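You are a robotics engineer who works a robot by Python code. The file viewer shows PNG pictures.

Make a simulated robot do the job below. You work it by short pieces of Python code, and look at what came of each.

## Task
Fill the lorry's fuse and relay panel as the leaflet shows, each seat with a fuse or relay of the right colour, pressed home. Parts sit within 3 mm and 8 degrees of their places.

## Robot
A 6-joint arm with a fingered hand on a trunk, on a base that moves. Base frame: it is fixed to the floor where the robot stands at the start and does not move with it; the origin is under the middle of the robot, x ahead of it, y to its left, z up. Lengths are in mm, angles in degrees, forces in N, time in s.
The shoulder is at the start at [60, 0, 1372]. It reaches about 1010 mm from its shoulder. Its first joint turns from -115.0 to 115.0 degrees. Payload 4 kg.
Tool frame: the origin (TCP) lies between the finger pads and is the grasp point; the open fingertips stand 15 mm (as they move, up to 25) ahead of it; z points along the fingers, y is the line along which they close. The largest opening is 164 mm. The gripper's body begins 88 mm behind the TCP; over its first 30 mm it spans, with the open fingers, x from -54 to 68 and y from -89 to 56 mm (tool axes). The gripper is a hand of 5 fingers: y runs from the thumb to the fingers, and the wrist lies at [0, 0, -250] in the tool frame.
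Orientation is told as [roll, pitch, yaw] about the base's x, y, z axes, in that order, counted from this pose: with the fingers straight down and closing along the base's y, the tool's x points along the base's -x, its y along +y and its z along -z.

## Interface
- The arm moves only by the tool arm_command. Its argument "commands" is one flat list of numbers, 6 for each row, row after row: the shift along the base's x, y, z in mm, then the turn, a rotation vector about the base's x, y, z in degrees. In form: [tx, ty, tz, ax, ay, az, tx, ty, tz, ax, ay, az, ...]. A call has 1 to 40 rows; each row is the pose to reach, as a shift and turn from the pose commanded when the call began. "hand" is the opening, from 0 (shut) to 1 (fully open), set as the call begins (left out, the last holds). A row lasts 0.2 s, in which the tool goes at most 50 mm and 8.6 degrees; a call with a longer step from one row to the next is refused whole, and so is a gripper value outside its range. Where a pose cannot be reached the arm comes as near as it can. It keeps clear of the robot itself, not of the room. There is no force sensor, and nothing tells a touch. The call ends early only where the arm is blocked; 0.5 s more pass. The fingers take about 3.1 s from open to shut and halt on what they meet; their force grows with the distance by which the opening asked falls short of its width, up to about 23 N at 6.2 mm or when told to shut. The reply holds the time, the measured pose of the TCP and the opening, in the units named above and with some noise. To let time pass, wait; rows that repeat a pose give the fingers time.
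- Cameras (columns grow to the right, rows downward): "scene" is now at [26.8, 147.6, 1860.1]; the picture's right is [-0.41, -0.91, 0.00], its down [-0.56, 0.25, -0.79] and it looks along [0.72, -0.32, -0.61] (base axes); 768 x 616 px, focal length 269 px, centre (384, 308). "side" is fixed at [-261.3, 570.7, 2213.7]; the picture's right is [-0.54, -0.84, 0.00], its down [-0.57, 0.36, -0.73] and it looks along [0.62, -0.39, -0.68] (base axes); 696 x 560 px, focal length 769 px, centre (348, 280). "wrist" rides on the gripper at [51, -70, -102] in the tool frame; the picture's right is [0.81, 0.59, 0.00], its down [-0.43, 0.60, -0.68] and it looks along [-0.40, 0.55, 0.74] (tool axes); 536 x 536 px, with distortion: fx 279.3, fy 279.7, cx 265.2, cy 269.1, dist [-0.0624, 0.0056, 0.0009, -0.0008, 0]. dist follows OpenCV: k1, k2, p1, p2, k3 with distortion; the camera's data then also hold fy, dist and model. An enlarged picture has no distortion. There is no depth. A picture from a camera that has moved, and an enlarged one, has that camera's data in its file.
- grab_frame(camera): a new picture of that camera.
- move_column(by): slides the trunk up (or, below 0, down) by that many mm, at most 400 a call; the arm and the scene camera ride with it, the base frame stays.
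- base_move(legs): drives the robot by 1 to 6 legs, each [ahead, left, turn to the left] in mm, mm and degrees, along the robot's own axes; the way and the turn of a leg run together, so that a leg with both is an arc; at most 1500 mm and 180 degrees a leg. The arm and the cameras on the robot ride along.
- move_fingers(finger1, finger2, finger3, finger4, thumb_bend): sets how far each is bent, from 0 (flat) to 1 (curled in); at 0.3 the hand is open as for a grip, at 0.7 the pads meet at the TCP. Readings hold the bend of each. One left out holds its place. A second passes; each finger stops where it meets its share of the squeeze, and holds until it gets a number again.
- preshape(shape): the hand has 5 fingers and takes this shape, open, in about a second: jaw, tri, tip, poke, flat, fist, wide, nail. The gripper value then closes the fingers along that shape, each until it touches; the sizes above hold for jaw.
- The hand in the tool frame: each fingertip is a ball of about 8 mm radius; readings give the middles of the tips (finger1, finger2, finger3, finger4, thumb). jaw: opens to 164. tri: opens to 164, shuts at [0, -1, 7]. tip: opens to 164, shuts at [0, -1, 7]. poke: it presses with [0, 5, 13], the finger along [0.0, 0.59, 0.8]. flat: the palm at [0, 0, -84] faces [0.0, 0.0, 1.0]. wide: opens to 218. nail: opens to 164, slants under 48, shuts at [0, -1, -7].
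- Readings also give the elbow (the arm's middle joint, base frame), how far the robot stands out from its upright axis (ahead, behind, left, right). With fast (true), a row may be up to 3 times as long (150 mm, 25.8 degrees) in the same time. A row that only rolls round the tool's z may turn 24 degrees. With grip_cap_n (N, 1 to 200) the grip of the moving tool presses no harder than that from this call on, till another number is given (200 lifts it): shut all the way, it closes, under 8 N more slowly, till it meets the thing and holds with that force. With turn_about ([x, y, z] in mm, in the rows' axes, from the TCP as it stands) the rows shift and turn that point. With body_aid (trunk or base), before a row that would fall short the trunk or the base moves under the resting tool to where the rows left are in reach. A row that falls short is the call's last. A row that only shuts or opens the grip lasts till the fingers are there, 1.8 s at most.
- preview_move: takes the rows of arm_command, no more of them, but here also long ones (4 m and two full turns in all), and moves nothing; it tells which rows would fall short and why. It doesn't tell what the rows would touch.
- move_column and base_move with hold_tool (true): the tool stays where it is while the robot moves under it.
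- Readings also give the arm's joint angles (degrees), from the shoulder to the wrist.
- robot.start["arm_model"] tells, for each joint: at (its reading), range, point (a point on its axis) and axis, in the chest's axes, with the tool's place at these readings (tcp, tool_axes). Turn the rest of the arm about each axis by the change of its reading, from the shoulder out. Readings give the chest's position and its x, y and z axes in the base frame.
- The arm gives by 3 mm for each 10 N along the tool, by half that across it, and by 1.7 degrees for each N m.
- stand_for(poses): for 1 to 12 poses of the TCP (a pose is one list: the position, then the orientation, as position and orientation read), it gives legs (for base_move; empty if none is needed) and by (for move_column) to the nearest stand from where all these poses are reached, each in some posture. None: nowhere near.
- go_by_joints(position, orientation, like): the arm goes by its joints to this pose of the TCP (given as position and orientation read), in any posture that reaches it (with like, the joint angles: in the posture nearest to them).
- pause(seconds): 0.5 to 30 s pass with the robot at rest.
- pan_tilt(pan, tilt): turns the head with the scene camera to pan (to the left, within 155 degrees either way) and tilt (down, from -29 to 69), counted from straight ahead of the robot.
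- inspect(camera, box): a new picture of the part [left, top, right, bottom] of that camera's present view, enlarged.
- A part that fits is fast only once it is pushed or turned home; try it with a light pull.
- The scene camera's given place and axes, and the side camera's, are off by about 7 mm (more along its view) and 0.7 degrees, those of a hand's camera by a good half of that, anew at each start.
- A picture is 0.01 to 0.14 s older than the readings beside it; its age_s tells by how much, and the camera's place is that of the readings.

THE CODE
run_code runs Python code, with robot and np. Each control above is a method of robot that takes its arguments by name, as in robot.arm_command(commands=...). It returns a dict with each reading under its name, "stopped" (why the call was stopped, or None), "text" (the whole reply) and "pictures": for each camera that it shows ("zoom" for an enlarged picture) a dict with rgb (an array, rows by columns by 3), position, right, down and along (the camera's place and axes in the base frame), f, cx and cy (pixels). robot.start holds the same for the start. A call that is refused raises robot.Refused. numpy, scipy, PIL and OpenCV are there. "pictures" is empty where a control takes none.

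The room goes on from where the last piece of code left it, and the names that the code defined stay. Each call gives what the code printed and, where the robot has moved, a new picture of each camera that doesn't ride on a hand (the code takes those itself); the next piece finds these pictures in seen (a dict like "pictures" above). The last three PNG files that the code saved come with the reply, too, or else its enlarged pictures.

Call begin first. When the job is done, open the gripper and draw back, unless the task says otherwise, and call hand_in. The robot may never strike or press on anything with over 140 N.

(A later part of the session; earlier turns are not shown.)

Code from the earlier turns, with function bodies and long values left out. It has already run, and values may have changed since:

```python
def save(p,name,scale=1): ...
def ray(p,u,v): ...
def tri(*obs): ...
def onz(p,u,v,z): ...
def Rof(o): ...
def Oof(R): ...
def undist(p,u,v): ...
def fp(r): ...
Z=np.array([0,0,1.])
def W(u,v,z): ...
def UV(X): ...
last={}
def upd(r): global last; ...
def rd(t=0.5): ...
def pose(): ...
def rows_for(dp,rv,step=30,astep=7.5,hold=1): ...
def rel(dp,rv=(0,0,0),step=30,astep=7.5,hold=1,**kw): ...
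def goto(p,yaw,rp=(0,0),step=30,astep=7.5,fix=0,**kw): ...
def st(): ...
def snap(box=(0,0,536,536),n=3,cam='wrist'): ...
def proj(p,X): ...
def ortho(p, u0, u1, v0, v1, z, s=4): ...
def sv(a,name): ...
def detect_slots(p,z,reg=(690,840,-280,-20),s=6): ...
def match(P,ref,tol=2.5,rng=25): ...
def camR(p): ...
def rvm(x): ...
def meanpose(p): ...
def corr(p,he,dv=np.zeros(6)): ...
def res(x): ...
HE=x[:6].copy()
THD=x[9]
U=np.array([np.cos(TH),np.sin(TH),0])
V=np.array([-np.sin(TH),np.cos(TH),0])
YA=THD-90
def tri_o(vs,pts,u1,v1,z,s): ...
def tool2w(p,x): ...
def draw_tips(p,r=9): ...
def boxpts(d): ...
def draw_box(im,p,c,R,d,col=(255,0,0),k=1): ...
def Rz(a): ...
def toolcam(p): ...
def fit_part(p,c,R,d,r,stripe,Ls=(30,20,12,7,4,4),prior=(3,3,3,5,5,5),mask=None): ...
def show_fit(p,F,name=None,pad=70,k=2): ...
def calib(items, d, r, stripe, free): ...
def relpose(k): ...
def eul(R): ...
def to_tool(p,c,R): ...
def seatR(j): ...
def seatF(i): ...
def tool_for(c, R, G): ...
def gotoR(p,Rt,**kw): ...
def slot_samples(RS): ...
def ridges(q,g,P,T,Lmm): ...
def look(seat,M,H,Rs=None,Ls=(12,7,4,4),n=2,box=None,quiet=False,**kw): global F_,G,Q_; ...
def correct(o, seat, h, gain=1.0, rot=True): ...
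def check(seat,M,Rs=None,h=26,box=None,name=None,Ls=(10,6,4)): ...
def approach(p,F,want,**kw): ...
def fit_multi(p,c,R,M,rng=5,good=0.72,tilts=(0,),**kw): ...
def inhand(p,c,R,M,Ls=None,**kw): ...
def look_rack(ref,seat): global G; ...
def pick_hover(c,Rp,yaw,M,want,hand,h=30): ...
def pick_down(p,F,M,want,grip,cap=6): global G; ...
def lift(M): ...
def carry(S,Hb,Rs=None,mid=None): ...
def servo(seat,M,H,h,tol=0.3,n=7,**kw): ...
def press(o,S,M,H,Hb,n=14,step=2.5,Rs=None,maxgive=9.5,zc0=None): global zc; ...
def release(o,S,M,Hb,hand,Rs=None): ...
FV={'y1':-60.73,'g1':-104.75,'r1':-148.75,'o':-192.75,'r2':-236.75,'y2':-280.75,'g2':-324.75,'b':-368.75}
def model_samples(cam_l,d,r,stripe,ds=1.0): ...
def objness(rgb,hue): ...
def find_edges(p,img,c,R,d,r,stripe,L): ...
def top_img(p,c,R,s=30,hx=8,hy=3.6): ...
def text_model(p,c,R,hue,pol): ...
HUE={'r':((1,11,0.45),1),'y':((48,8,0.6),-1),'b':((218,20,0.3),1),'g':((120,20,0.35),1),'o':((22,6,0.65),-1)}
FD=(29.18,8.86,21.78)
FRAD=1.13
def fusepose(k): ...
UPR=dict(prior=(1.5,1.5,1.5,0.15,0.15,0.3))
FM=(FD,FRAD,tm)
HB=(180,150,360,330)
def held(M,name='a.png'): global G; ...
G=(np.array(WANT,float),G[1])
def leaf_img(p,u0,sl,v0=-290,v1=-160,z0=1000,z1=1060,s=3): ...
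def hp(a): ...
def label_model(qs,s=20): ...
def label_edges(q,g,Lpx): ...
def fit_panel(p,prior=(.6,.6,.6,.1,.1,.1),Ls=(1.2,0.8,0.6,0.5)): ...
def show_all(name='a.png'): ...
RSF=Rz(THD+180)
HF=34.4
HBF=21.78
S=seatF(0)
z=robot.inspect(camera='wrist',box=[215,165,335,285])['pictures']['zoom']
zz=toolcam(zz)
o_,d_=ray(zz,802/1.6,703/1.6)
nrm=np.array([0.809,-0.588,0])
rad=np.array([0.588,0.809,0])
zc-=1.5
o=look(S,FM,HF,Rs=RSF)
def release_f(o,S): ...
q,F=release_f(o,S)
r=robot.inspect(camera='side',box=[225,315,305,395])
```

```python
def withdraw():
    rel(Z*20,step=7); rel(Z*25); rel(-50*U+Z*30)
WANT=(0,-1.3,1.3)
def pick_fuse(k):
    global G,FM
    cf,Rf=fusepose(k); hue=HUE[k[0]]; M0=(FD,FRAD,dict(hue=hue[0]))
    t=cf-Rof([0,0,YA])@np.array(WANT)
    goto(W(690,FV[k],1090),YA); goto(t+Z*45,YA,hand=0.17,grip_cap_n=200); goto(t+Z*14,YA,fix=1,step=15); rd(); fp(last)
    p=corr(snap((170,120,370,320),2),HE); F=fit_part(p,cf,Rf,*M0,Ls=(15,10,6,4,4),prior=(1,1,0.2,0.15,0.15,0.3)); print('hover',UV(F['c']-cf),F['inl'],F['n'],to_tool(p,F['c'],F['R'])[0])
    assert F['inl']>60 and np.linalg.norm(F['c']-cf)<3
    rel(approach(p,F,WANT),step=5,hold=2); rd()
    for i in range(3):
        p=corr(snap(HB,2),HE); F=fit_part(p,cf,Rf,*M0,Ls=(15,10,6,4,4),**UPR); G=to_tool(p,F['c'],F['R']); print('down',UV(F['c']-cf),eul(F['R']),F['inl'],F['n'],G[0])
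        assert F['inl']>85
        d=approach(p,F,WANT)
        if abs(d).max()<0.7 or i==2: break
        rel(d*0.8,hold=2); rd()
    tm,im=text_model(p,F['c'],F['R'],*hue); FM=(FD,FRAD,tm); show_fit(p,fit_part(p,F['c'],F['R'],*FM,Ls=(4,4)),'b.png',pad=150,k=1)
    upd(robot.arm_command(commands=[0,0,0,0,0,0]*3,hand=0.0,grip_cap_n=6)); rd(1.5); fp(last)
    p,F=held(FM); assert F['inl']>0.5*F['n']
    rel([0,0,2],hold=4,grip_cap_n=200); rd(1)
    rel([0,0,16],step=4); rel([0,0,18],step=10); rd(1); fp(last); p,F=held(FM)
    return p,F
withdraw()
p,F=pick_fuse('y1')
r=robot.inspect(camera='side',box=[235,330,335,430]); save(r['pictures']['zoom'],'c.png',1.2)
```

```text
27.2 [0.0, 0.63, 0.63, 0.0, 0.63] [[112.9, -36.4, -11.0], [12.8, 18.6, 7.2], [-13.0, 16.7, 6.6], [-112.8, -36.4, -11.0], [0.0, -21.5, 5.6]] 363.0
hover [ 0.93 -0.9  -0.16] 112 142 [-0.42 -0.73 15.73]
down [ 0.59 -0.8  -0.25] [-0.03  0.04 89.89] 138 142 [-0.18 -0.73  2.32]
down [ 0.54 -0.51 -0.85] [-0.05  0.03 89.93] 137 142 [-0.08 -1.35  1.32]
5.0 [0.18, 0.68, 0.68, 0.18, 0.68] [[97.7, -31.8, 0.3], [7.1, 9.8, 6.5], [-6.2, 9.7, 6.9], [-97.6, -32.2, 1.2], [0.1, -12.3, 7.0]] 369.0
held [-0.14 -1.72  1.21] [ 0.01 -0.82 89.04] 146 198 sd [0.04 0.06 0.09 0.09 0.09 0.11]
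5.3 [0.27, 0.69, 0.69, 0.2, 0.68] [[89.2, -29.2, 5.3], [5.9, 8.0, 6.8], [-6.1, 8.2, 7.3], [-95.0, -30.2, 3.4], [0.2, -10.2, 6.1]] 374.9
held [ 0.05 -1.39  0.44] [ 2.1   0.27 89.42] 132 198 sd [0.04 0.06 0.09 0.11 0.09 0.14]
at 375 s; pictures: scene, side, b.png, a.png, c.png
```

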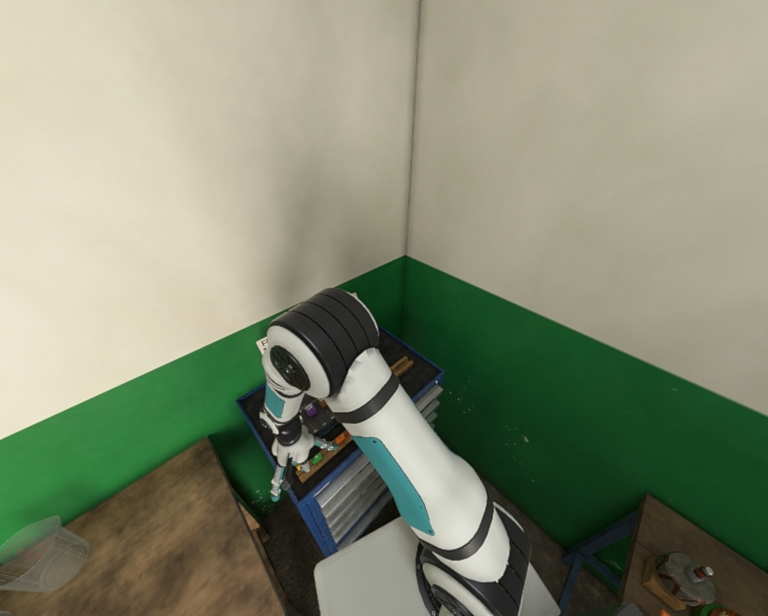

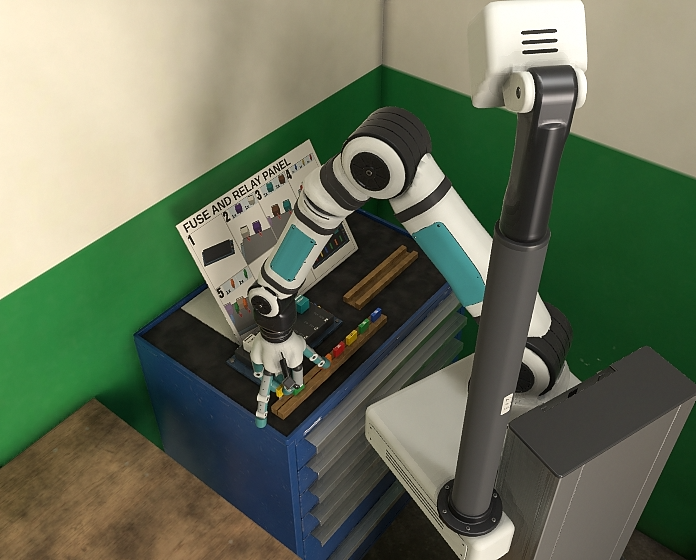

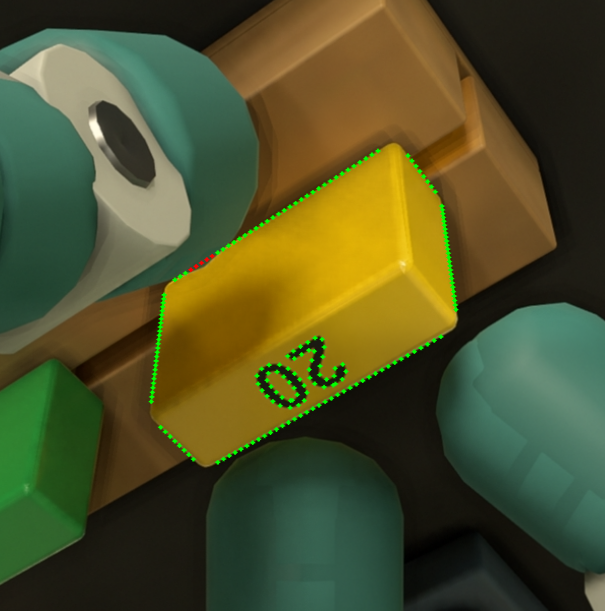

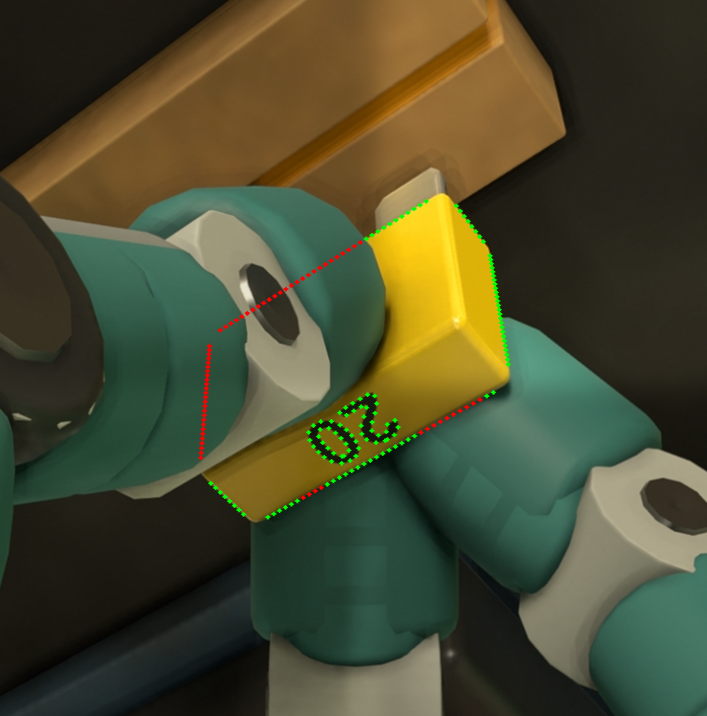

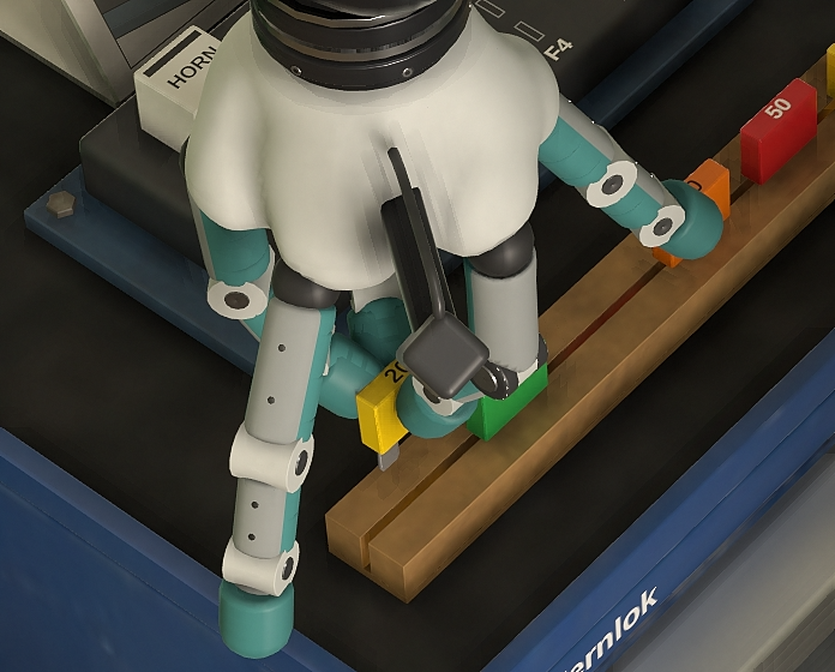

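```python
def to_seat(i):
    global S
    upd(robot.move_fingers(finger1=0.0,finger4=0.25)); rd(0.5); fp(last)
    S=seatF(i); rel([0,0,50]); goto(W(690,S@V,1090),THD)
    carry(S,HBF,RSF); o=servo(S,FM,HF,2.5,Rs=RSF); fp(last); return o
def pics(S):
    z=robot.inspect(camera='wrist',box=[195,150,395,350])['pictures']['zoom']; save(z,'b.png',1.6)
    x=proj(seen['side'],S+Z*20); r=robot.inspect(camera='side',box=[int(x[0]-40),int(x[1]-40),int(x[0]+40),int(x[1]+35)]); save(r['pictures']['zoom'],'c.png',1.2)
o=to_seat(1); pics(S)
```

```text
100.5 [0.02, 0.69, 0.69, 0.17, 0.68] [[111.4, -36.1, -9.6], [5.9, 8.0, 6.8], [-6.1, 8.2, 7.3], [-99.1, -31.9, 0.9], [0.2, -10.2, 6.1]] 376.3
target [ 754.79 -147.39 1081.42] [ 1.84  0.33 20.03]
t 384.5 uvz [ 754.25 -146.02 1044.3 ] ori [1.8, 0.5, 19.9] w 100.5 j [-18.3, 42.6, 0.0, 102.5, 3.2, 35.4, -94.2] chest [200.5, -57.7, 1371.9]
top [-1.36  0.64 50.84] pins [-1.46  0.61 16.44] rot [-0.05  0.16 -0.57] | G [ 0.19 -1.78 -0.04] inl 145 slots 14 rms 0.29 0.37 tcpz 1045.0 w 100.5
top [-0.82  0.12 37.65] pins [-0.76  0.29  3.25] rot [ 0.28 -0.1  -0.1 ] | G [ 0.18 -1.78 -0.04] inl 144 slots 13 rms 0.29 0.40 tcpz 1031.8 w 100.5
top [-0.2  -0.32 37.03] pins [-0.14 -0.15  2.63] rot [ 0.29 -0.1  -0.1 ] | G [ 0.18 -1.78 -0.04] inl 145 slots 13 rms 0.29 0.42 tcpz 1031.2 w 100.5
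100.5 [0.02, 0.69, 0.69, 0.17, 0.68] [[111.4, -36.1, -9.6], [5.9, 8.0, 6.8], [-6.1, 8.2, 7.3], [-98.1, -31.9, -1.0], [0.2, -10.2, 6.1]] 387.3
at 387 s; pictures: scene, side, b.png, c.png
```

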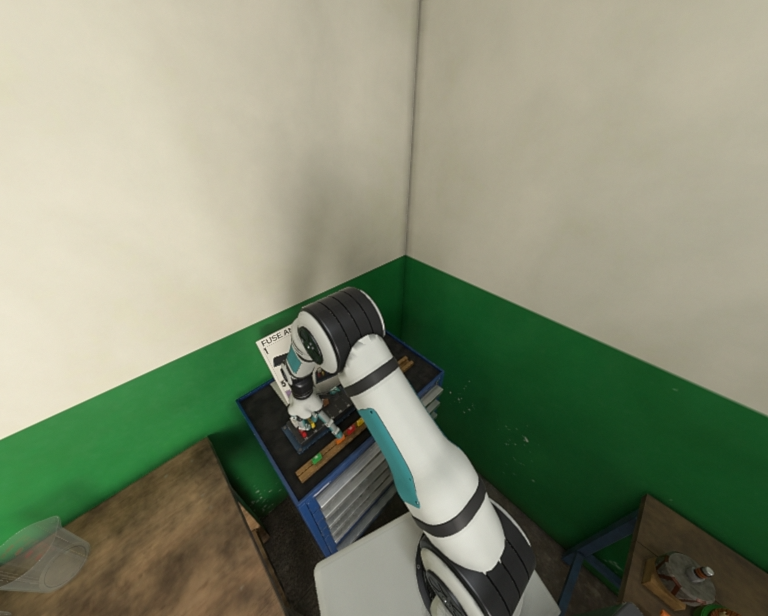

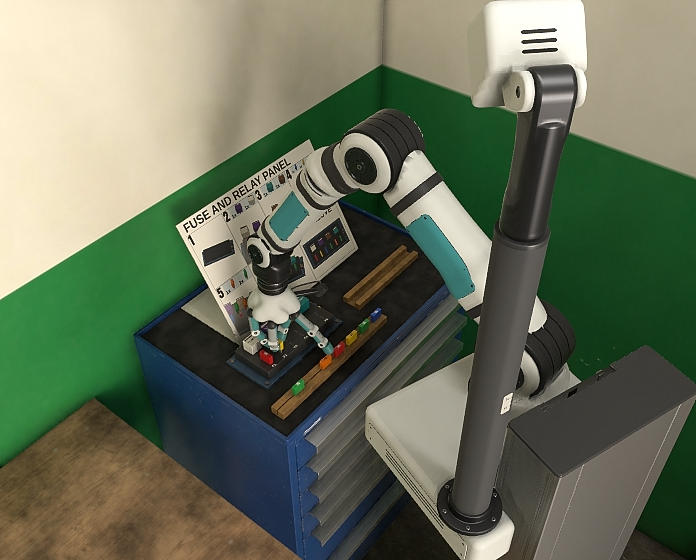

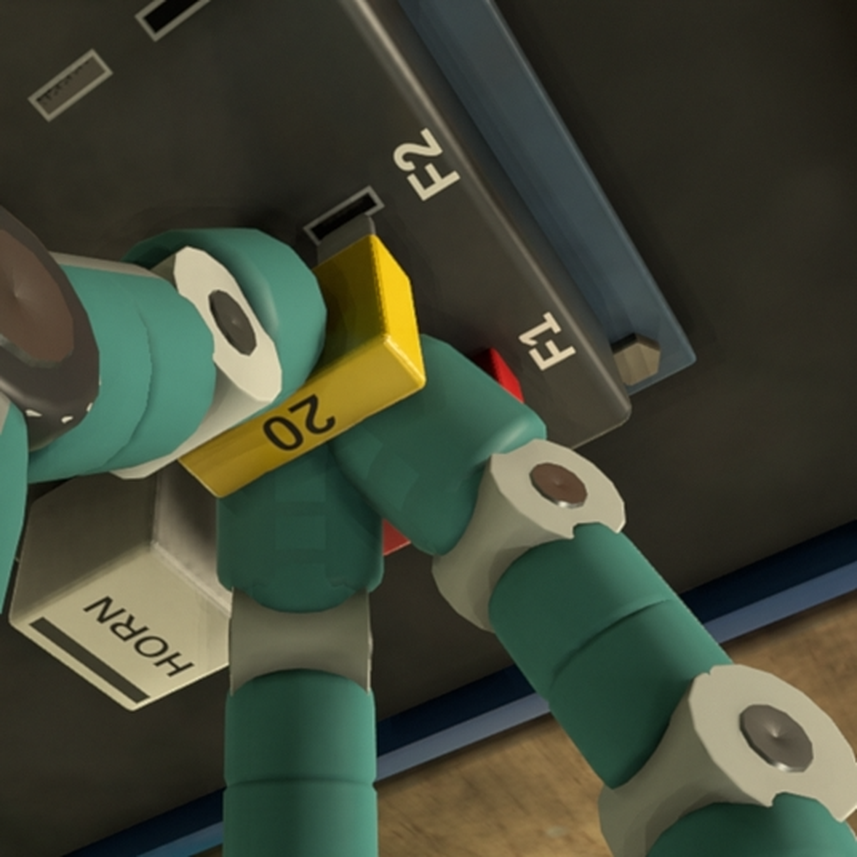

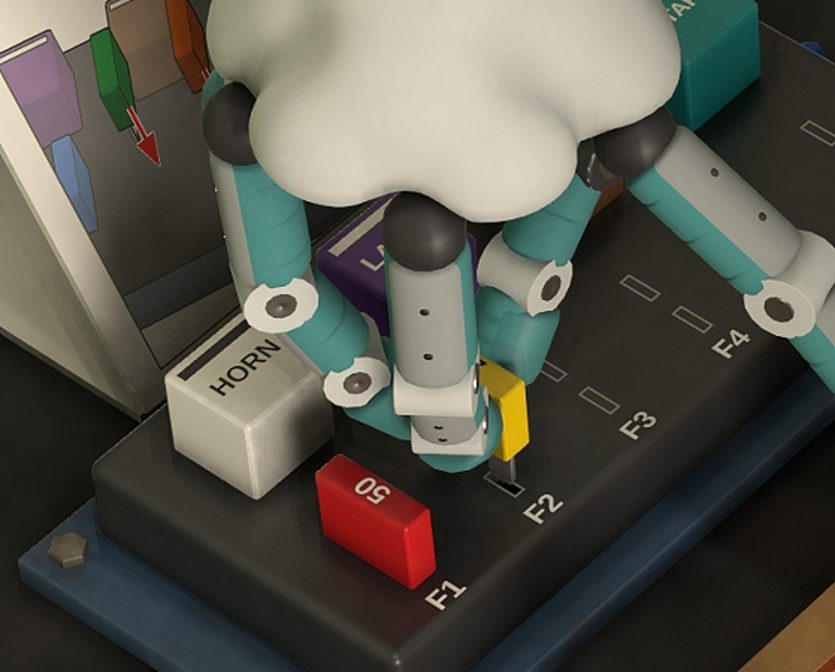

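```python
o=press(o,S,FM,HF,HBF,Rs=RSF); fp(last); pics(S)
```

```text
top [ 0.49 -0.44 33.93] pins [ 0.52 -0.29 -0.47] rot [ 0.25 -0.06 -0.09] | G [ 0.19 -1.8  -0.06] inl 144 slots 13 rms 0.29 0.40 tcpz 1028.1 w 100.5
     give -0.6
top [ 0.29 -0.87 32.46] pins [ 0.14 -0.58 -1.94] rot [ 0.49  0.25 -0.26] | G [ 0.2  -1.81 -0.27] inl 145 slots 13 rms 0.24 0.40 tcpz 1026.4 w 100.5
     give 0.2
top [ 0.96 -0.7  30.92] pins [-0.18 -0.59 -3.46] rot [ 0.17  1.9  -0.27] | G [ 0.07 -1.8  -0.41] inl 145 slots 13 rms 0.24 0.39 tcpz 1024.7 w 100.5
     give 1.0
top [ 1.02 -1.18 28.73] pins [-0.25 -0.43 -5.64] rot [ 1.24  2.12 -0.41] | G [ 0.03 -1.86 -0.39] inl 145 slots 13 rms 0.22 0.40 tcpz 1022.6 w 100.5
     give 1.4
top [ 1.07 -1.09 27.62] pins [-0.27 -0.38 -6.75] rot [ 1.18  2.24 -0.38] | G [ 0.05 -1.81 -0.62] inl 144 slots 12 rms 0.22 0.40 tcpz 1021.2 w 100.5
     give 2.5
top [ 0.99 -0.95 26.7 ] pins [-0.33 -0.49 -7.67] rot [ 0.78  2.19 -0.34] | G [ 0.03 -1.8  -0.86] inl 145 slots 12 rms 0.23 0.40 tcpz 1020.1 w 100.5
     give 3.9
top [ 0.9  -0.72 23.5 ] pins [ -0.45  -0.29 -10.87] rot [ 0.71  2.24 -0.34] | G [-0.05 -1.74 -0.75] inl 145 slots 12 rms 0.22 0.43 tcpz 1017.0 w 100.5
     give 3.3
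top [ 0.58 -0.26 22.28] pins [ -0.3   -0.29 -12.11] rot [-0.05  1.47 -0.34] | G [ 0.15 -1.7  -0.93] inl 144 slots 12 rms 0.21 0.41 tcpz 1015.6 w 100.5
     give 4.4
top [ 0.26 -0.31 21.93] pins [ -0.13  -0.24 -12.47] rot [ 0.12  0.66 -0.33] | G [ 0.4  -1.67 -1.25] inl 144 slots 12 rms 0.23 0.41 tcpz 1014.9 w 100.5
     give 6.2
home
100.5 [0.02, 0.69, 0.69, 0.16, 0.68] [[111.4, -36.1, -9.6], [6.3, 8.1, 5.8], [-5.7, 8.7, 5.8], [-98.1, -31.9, -1.0], [-0.6, -10.0, 6.9]] 398.3
at 398 s; pictures: scene, side, b.png, c.png
```

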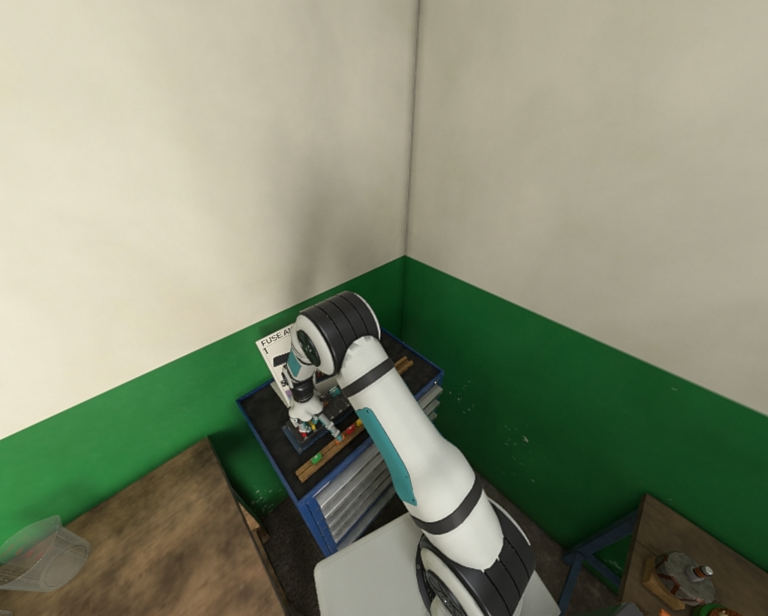

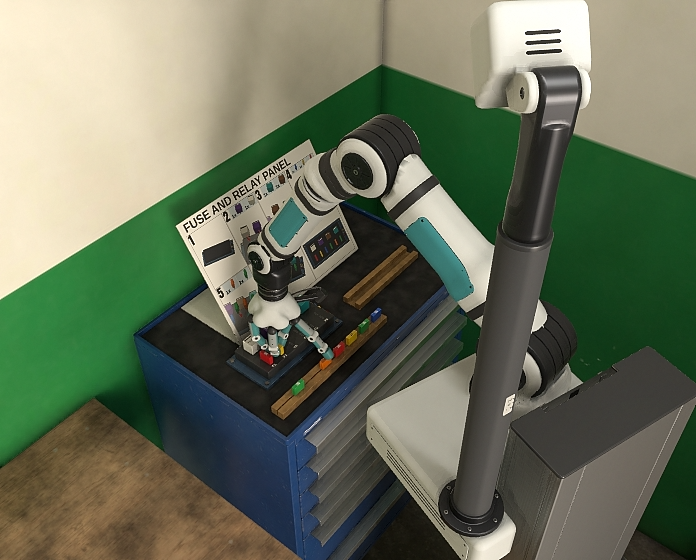

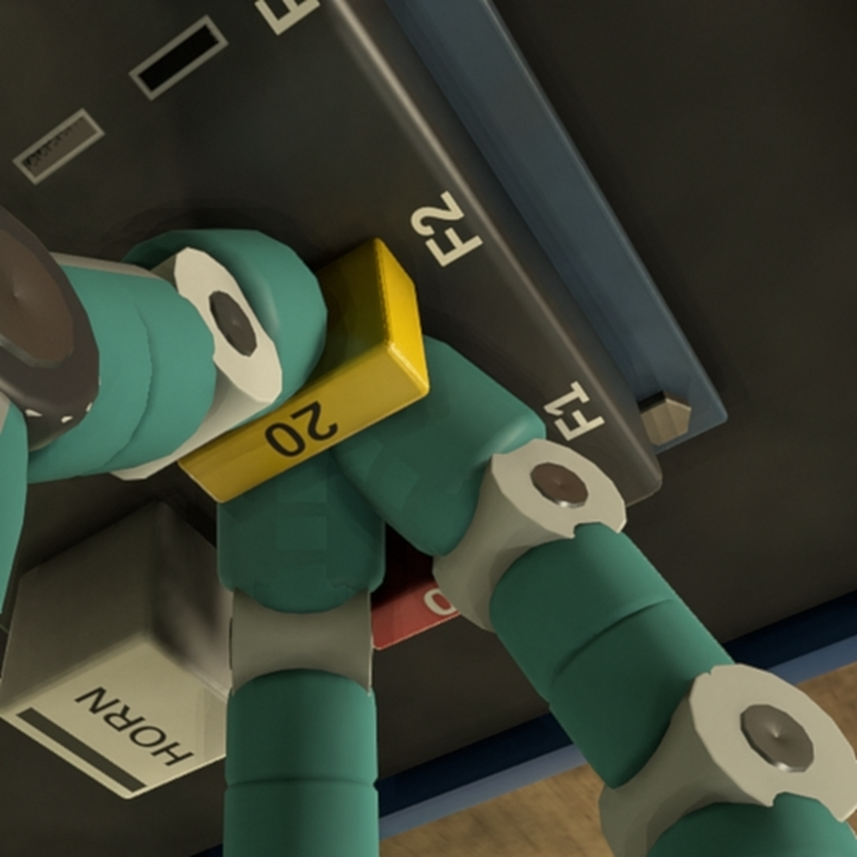

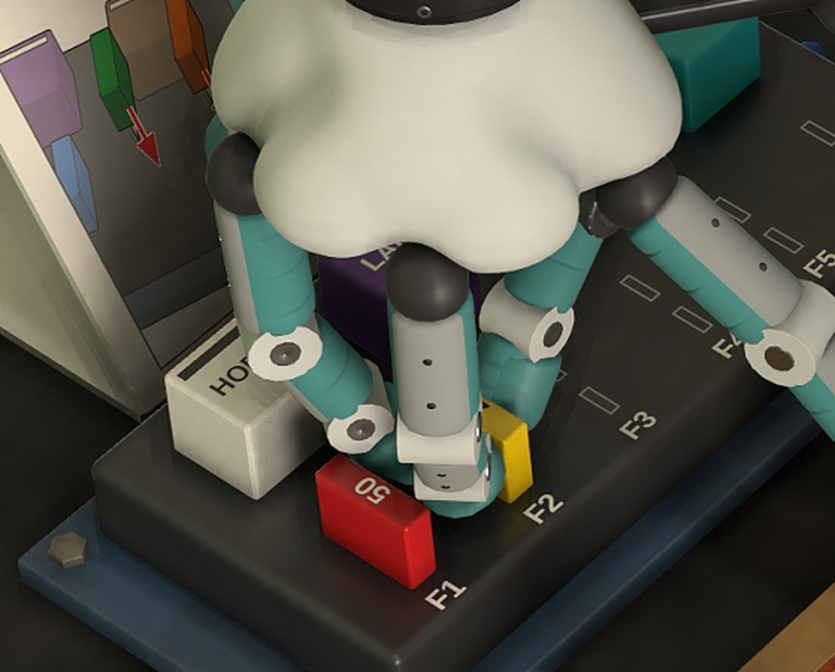

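```python
def finish(o):
    global zc
    rel(-1.5*Z,hold=2); zc-=1.5; rd(); o=look(S,FM,HF,Rs=RSF)
    rel(Z*(o['q']['tt'][2]-zc+0.5),step=4,hold=2)
    upd(robot.move_fingers(finger2=0.675,finger3=0.675,thumb_bend=0.65)); rd(1); fp(last)
    q,F=check(S,FM,Rs=RSF,h=HBF); print(to_tool(q,F['c'],F['R'])[0])
    rel(Z*12,step=4); rd(); q,F=check(S,FM,Rs=RSF,h=HBF)
    rel(Z*33); rel(-50*U+Z*30)
finish(o)
p,F=pick_fuse('b')
r=robot.inspect(camera='side',box=[225,280,405,430]); save(r['pictures']['zoom'],'c.png',1.2)
```

```text
top [ 0.21 -0.32 21.87] pins [ -0.23  -0.24 -12.52] rot [ 0.13  0.73 -0.34] | G [ 0.41 -1.65 -1.39] inl 144 slots 12 rms 0.20 0.42 tcpz 1014.7 w 100.5
98.9 [0.02, 0.67, 0.67, 0.15, 0.64] [[111.4, -36.1, -9.6], [8.2, 11.1, 6.0], [-7.6, 10.9, 6.4], [-101.5, -33.1, -0.4], [0.1, -18.0, 6.2]] 402.7
check top [-0.05 -0.31 21.92] [ -0.3   -0.42 179.78] inl 171 198 slots 12
[ 1.03 -1.22 -1.8 ]
check top [-0.09 -0.38 22.03] [ -0.31  -0.4  179.77] inl 150 198 slots 12
27.9 [0.0, 0.63, 0.63, 0.0, 0.63] [[112.6, -36.8, -10.8], [12.9, 18.6, 5.5], [-13.4, 16.9, 6.1], [-113.2, -36.6, -11.6], [-0.6, -21.7, 7.4]] 413.2
hover [ 0.78 -0.43  0.3 ] 83 142 [-0.77  0.28 15.62]
down [-0.53 -0.28  0.08] [-0.    0.17 89.78] 98 142 [-0.2  -1.8   1.58]
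4.9 [0.27, 0.68, 0.68, 0.27, 0.69] [[88.2, -28.7, 4.6], [6.8, 9.9, 7.1], [-7.5, 9.1, 6.9], [-88.7, -29.0, 4.9], [-0.2, -11.7, 6.9]] 418.4
held [-0.33 -0.88  1.61] [ 0.26 -0.17 88.74] 116 201 sd [0.08 0.13 0.18 0.15 0.23 0.18]
5.4 [0.28, 0.69, 0.69, 0.27, 0.69] [[89.3, -28.7, 5.0], [5.8, 8.9, 5.8], [-5.8, 9.0, 7.0], [-89.3, -29.0, 5.7], [-0.4, -10.1, 6.7]] 423.6
held [-0.25 -0.9   0.58] [ 0.08 -1.49 88.95] 118 201 sd [0.04 0.06 0.09 0.13 0.09 0.16]
at 424 s; pictures: scene, side, b.png, a.png, c.png
```

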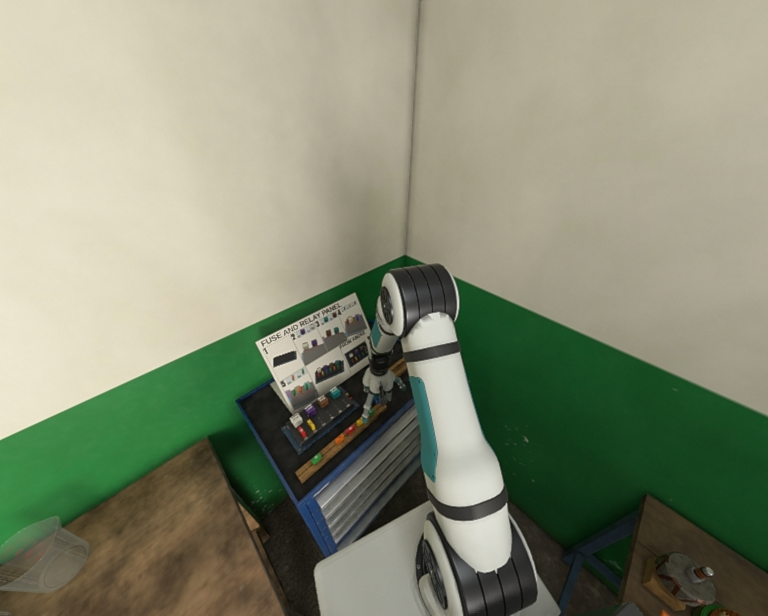

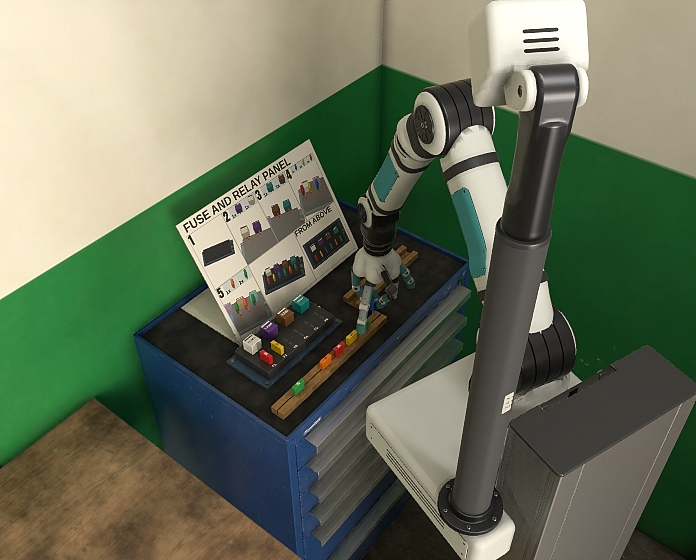

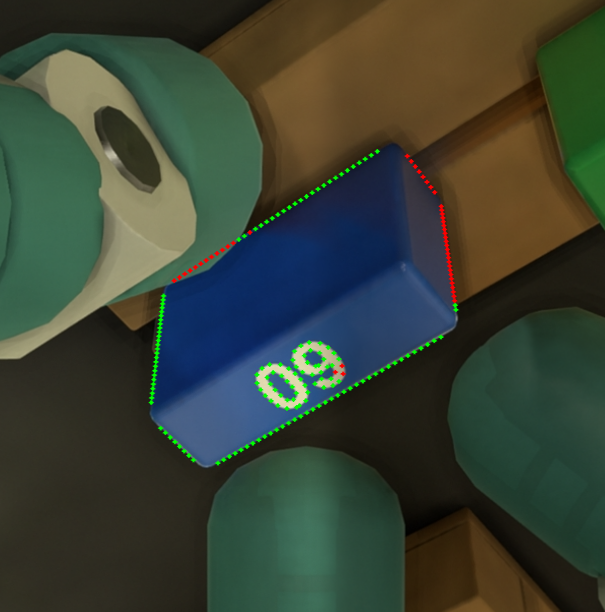

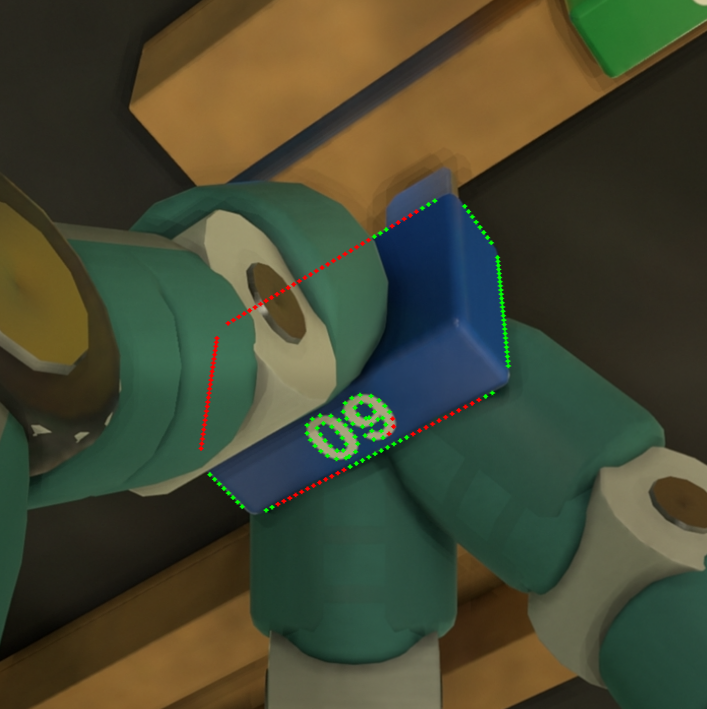

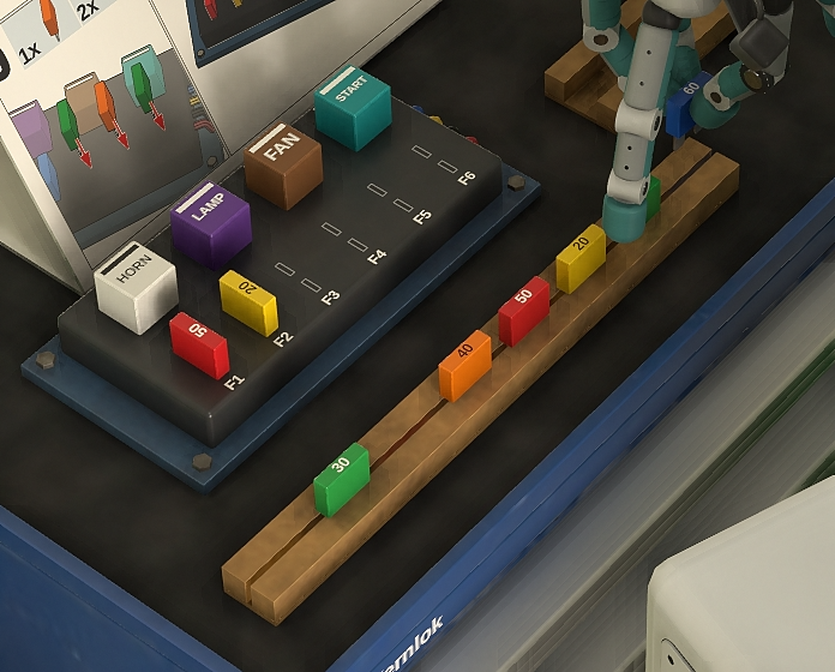

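```python
FM[2]['hue']=(225,32,0.12)
p,F=held(FM)
o=to_seat(2); pics(S); show_fit(Q_,F_,'a.png',pad=100)
```

```text
held [-0.24 -0.91  0.57] [ 0.09 -1.49 88.98] 114 201 sd [0.04 0.07 0.09 0.14 0.09 0.17]
98.8 [0.09, 0.69, 0.69, 0.25, 0.69] [[110.4, -35.1, -8.8], [5.8, 8.9, 5.8], [-5.8, 9.0, 7.0], [-92.2, -29.9, 3.8], [-0.4, -10.1, 6.7]] 425.0
target [ 754.49 -181.86 1081.49] [ 0.14 -1.47 20.41]
t 433.5 uvz [ 754.3  -180.79 1047.6 ] ori [0.1, -1.6, 20.4] w 98.7 j [-15.3, 41.7, 0.0, 103.8, 0.5, 32.8, -95.5] chest [200.0, -57.2, 1371.8]
top [ 0.28  0.42 52.95] pins [ 0.5   0.61 18.56] rot [ 0.33 -0.35 -0.32] | G [-0.05 -1.25  0.17] inl 137 slots 16 rms 0.36 0.36 tcpz 1047.3 w 98.7
top [ 1.19  0.87 37.11] pins [1.12 0.8  2.71] rot [-0.11  0.12  0.15] | G [-0.04 -1.27  0.15] inl 136 slots 15 rms 0.35 0.39 tcpz 1031.4 w 98.7
top [ 0.06  0.74 36.94] pins [0.02 0.7  2.54] rot [-0.08  0.07  0.18] | G [-0.04 -1.26  0.16] inl 136 slots 15 rms 0.35 0.41 tcpz 1031.2 w 98.7
top [ 0.05 -0.07 36.88] pins [ 0.03 -0.12  2.48] rot [-0.08  0.04  0.16] | G [-0.04 -1.27  0.15] inl 136 slots 15 rms 0.35 0.40 tcpz 1031.2 w 98.7
98.7 [0.09, 0.69, 0.69, 0.25, 0.69] [[110.4, -35.1, -8.8], [5.8, 8.9, 5.8], [-5.8, 9.0, 7.0], [-92.2, -29.9, 3.8], [-0.4, -10.1, 6.7]] 437.9
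at 438 s; pictures: scene, side, b.png, c.png, a.png
```

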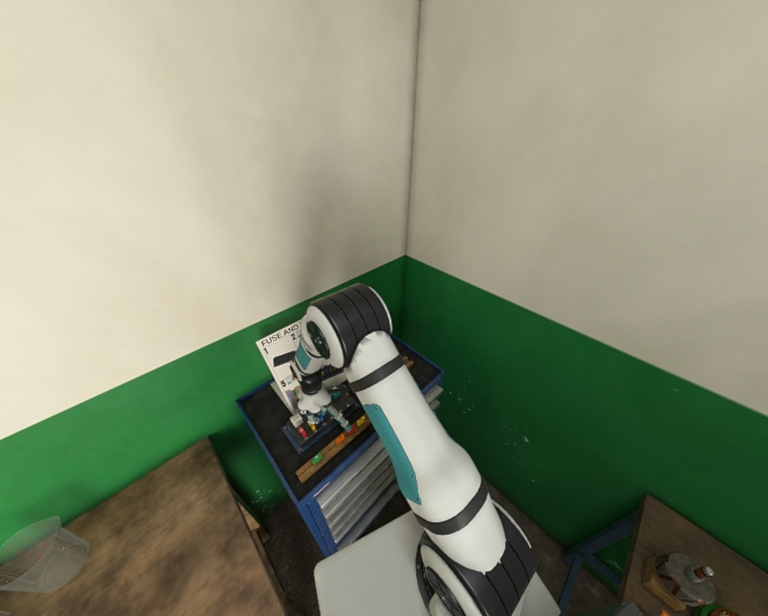

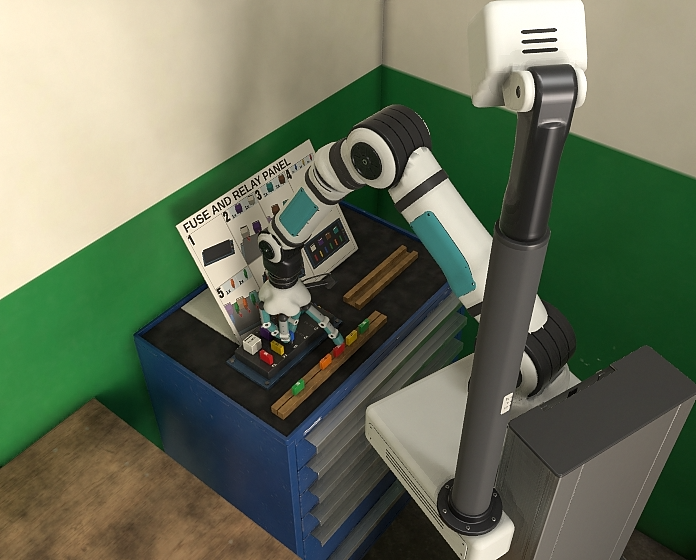

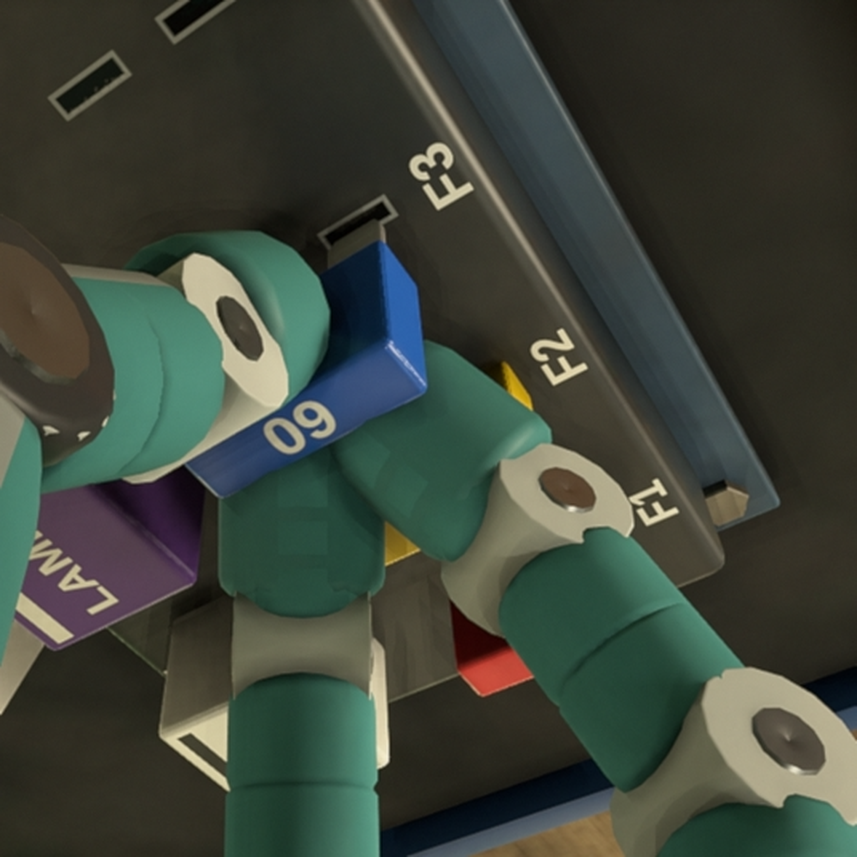

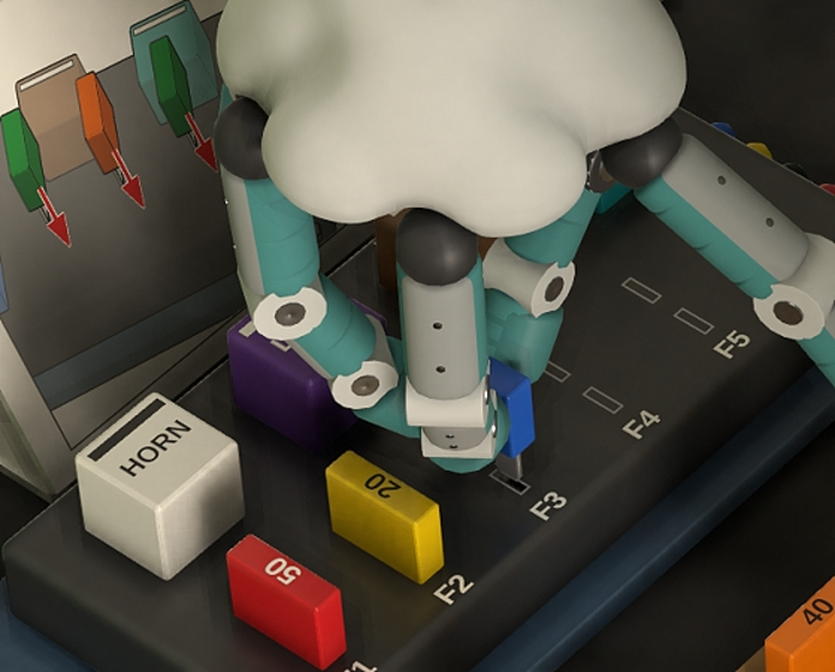

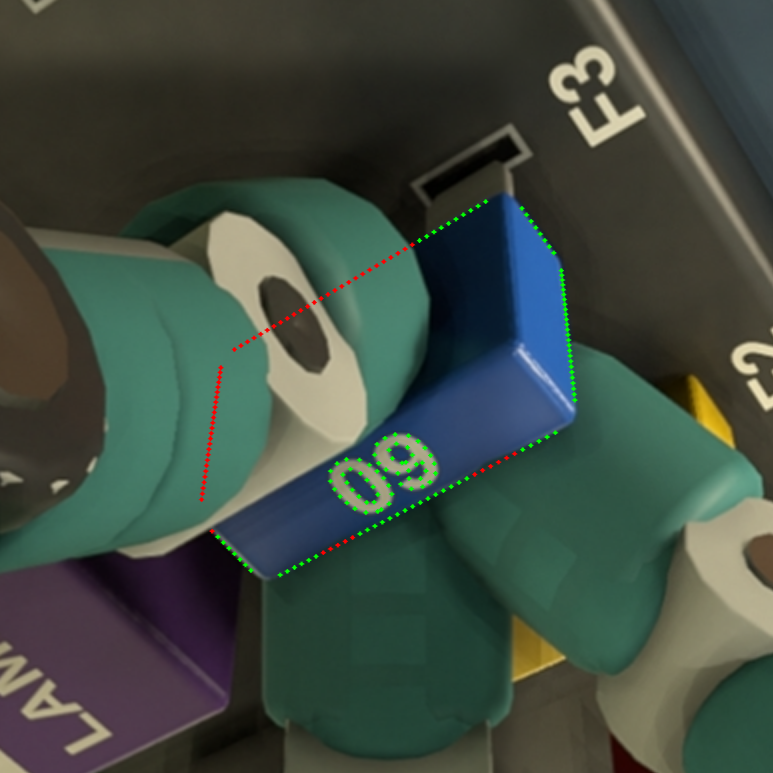

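```python
o=press(o,S,FM,HF,HBF,Rs=RSF); fp(last); pics(S)
```

```text
top [ 0.05 -0.9  34.84] pins [ 0.04 -0.96  0.44] rot [-0.1   0.01  0.15] | G [-0.03 -1.28  0.14] inl 137 slots 14 rms 0.37 0.40 tcpz 1029.1 w 98.7
     give 0.4
top [-0.08  0.23 32.15] pins [-0.11 -0.12 -2.25] rot [-0.58  0.05 -0.34] | G [-0.05 -1.24  0.  ] inl 137 slots 15 rms 0.37 0.42 tcpz 1026.3 w 98.7
     give 0.1
top [-0.54  0.11 30.75] pins [-0.21 -0.04 -3.65] rot [-0.25 -0.57 -0.35] | G [-0.02 -1.25 -0.1 ] inl 140 slots 15 rms 0.37 0.41 tcpz 1024.8 w 98.7
     give 1.1
top [-0.8 -0.1 28.5] pins [-0.45 -0.34 -5.89] rot [-0.39 -0.58 -0.37] | G [-0.01 -1.36 -0.25] inl 138 slots 14 rms 0.34 0.43 tcpz 1022.4 w 98.7
     give 1.2
top [-0.87 -0.35 28.37] pins [-0.99 -1.67 -6.  ] rot [-2.2   0.21 -0.  ] | G [ 0.19 -1.64 -0.9 ] inl 139 slots 14 rms 0.36 0.42 tcpz 1021.6 w 98.7
     give 2.9
top [-0.13  0.12 27.12] pins [-0.69 -1.04 -7.25] rot [-1.94  0.94 -0.25] | G [ 0.02 -1.45 -0.82] inl 146 slots 14 rms 0.38 0.42 tcpz 1020.4 w 98.7
     give 4.3
top [ 0.06 -0.17 24.21] pins [ -0.45  -0.38 -10.18] rot [-0.35  0.85 -0.36] | G [-0.15 -1.34 -0.51] inl 148 slots 14 rms 0.34 0.43 tcpz 1017.8 w 98.7
     give 4.2
top [-0.53 -0.72 22.85] pins [ -0.9   -1.89 -11.53] rot [-1.95  0.61 -0.03] | G [ 0.28 -1.79 -1.31] inl 132 slots 14 rms 0.34 0.45 tcpz 1015.7 w 98.7
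     give 4.5
top [-0.54 -0.46 22.7 ] pins [ -0.93  -1.79 -11.67] rot [-2.21  0.65 -0.13] | G [ 0.36 -1.79 -1.61] inl 131 slots 14 rms 0.30 0.45 tcpz 1015.2 w 98.7
     give 6.6
top [-0.39 -0.09 22.14] pins [ -0.59  -0.7  -12.25] rot [-1.    0.33 -0.33] | G [ 0.16 -1.52 -1.4 ] inl 138 slots 14 rms 0.28 0.45 tcpz 1014.9 w 98.7
     give 8.7
home
98.7 [0.09, 0.69, 0.69, 0.25, 0.69] [[110.4, -35.1, -8.8], [5.8, 8.9, 5.8], [-5.8, 7.8, 6.7], [-92.2, -29.9, 3.8], [-0.4, -10.1, 6.7]] 450.1
at 450 s; pictures: scene, side, b.png, c.png
```

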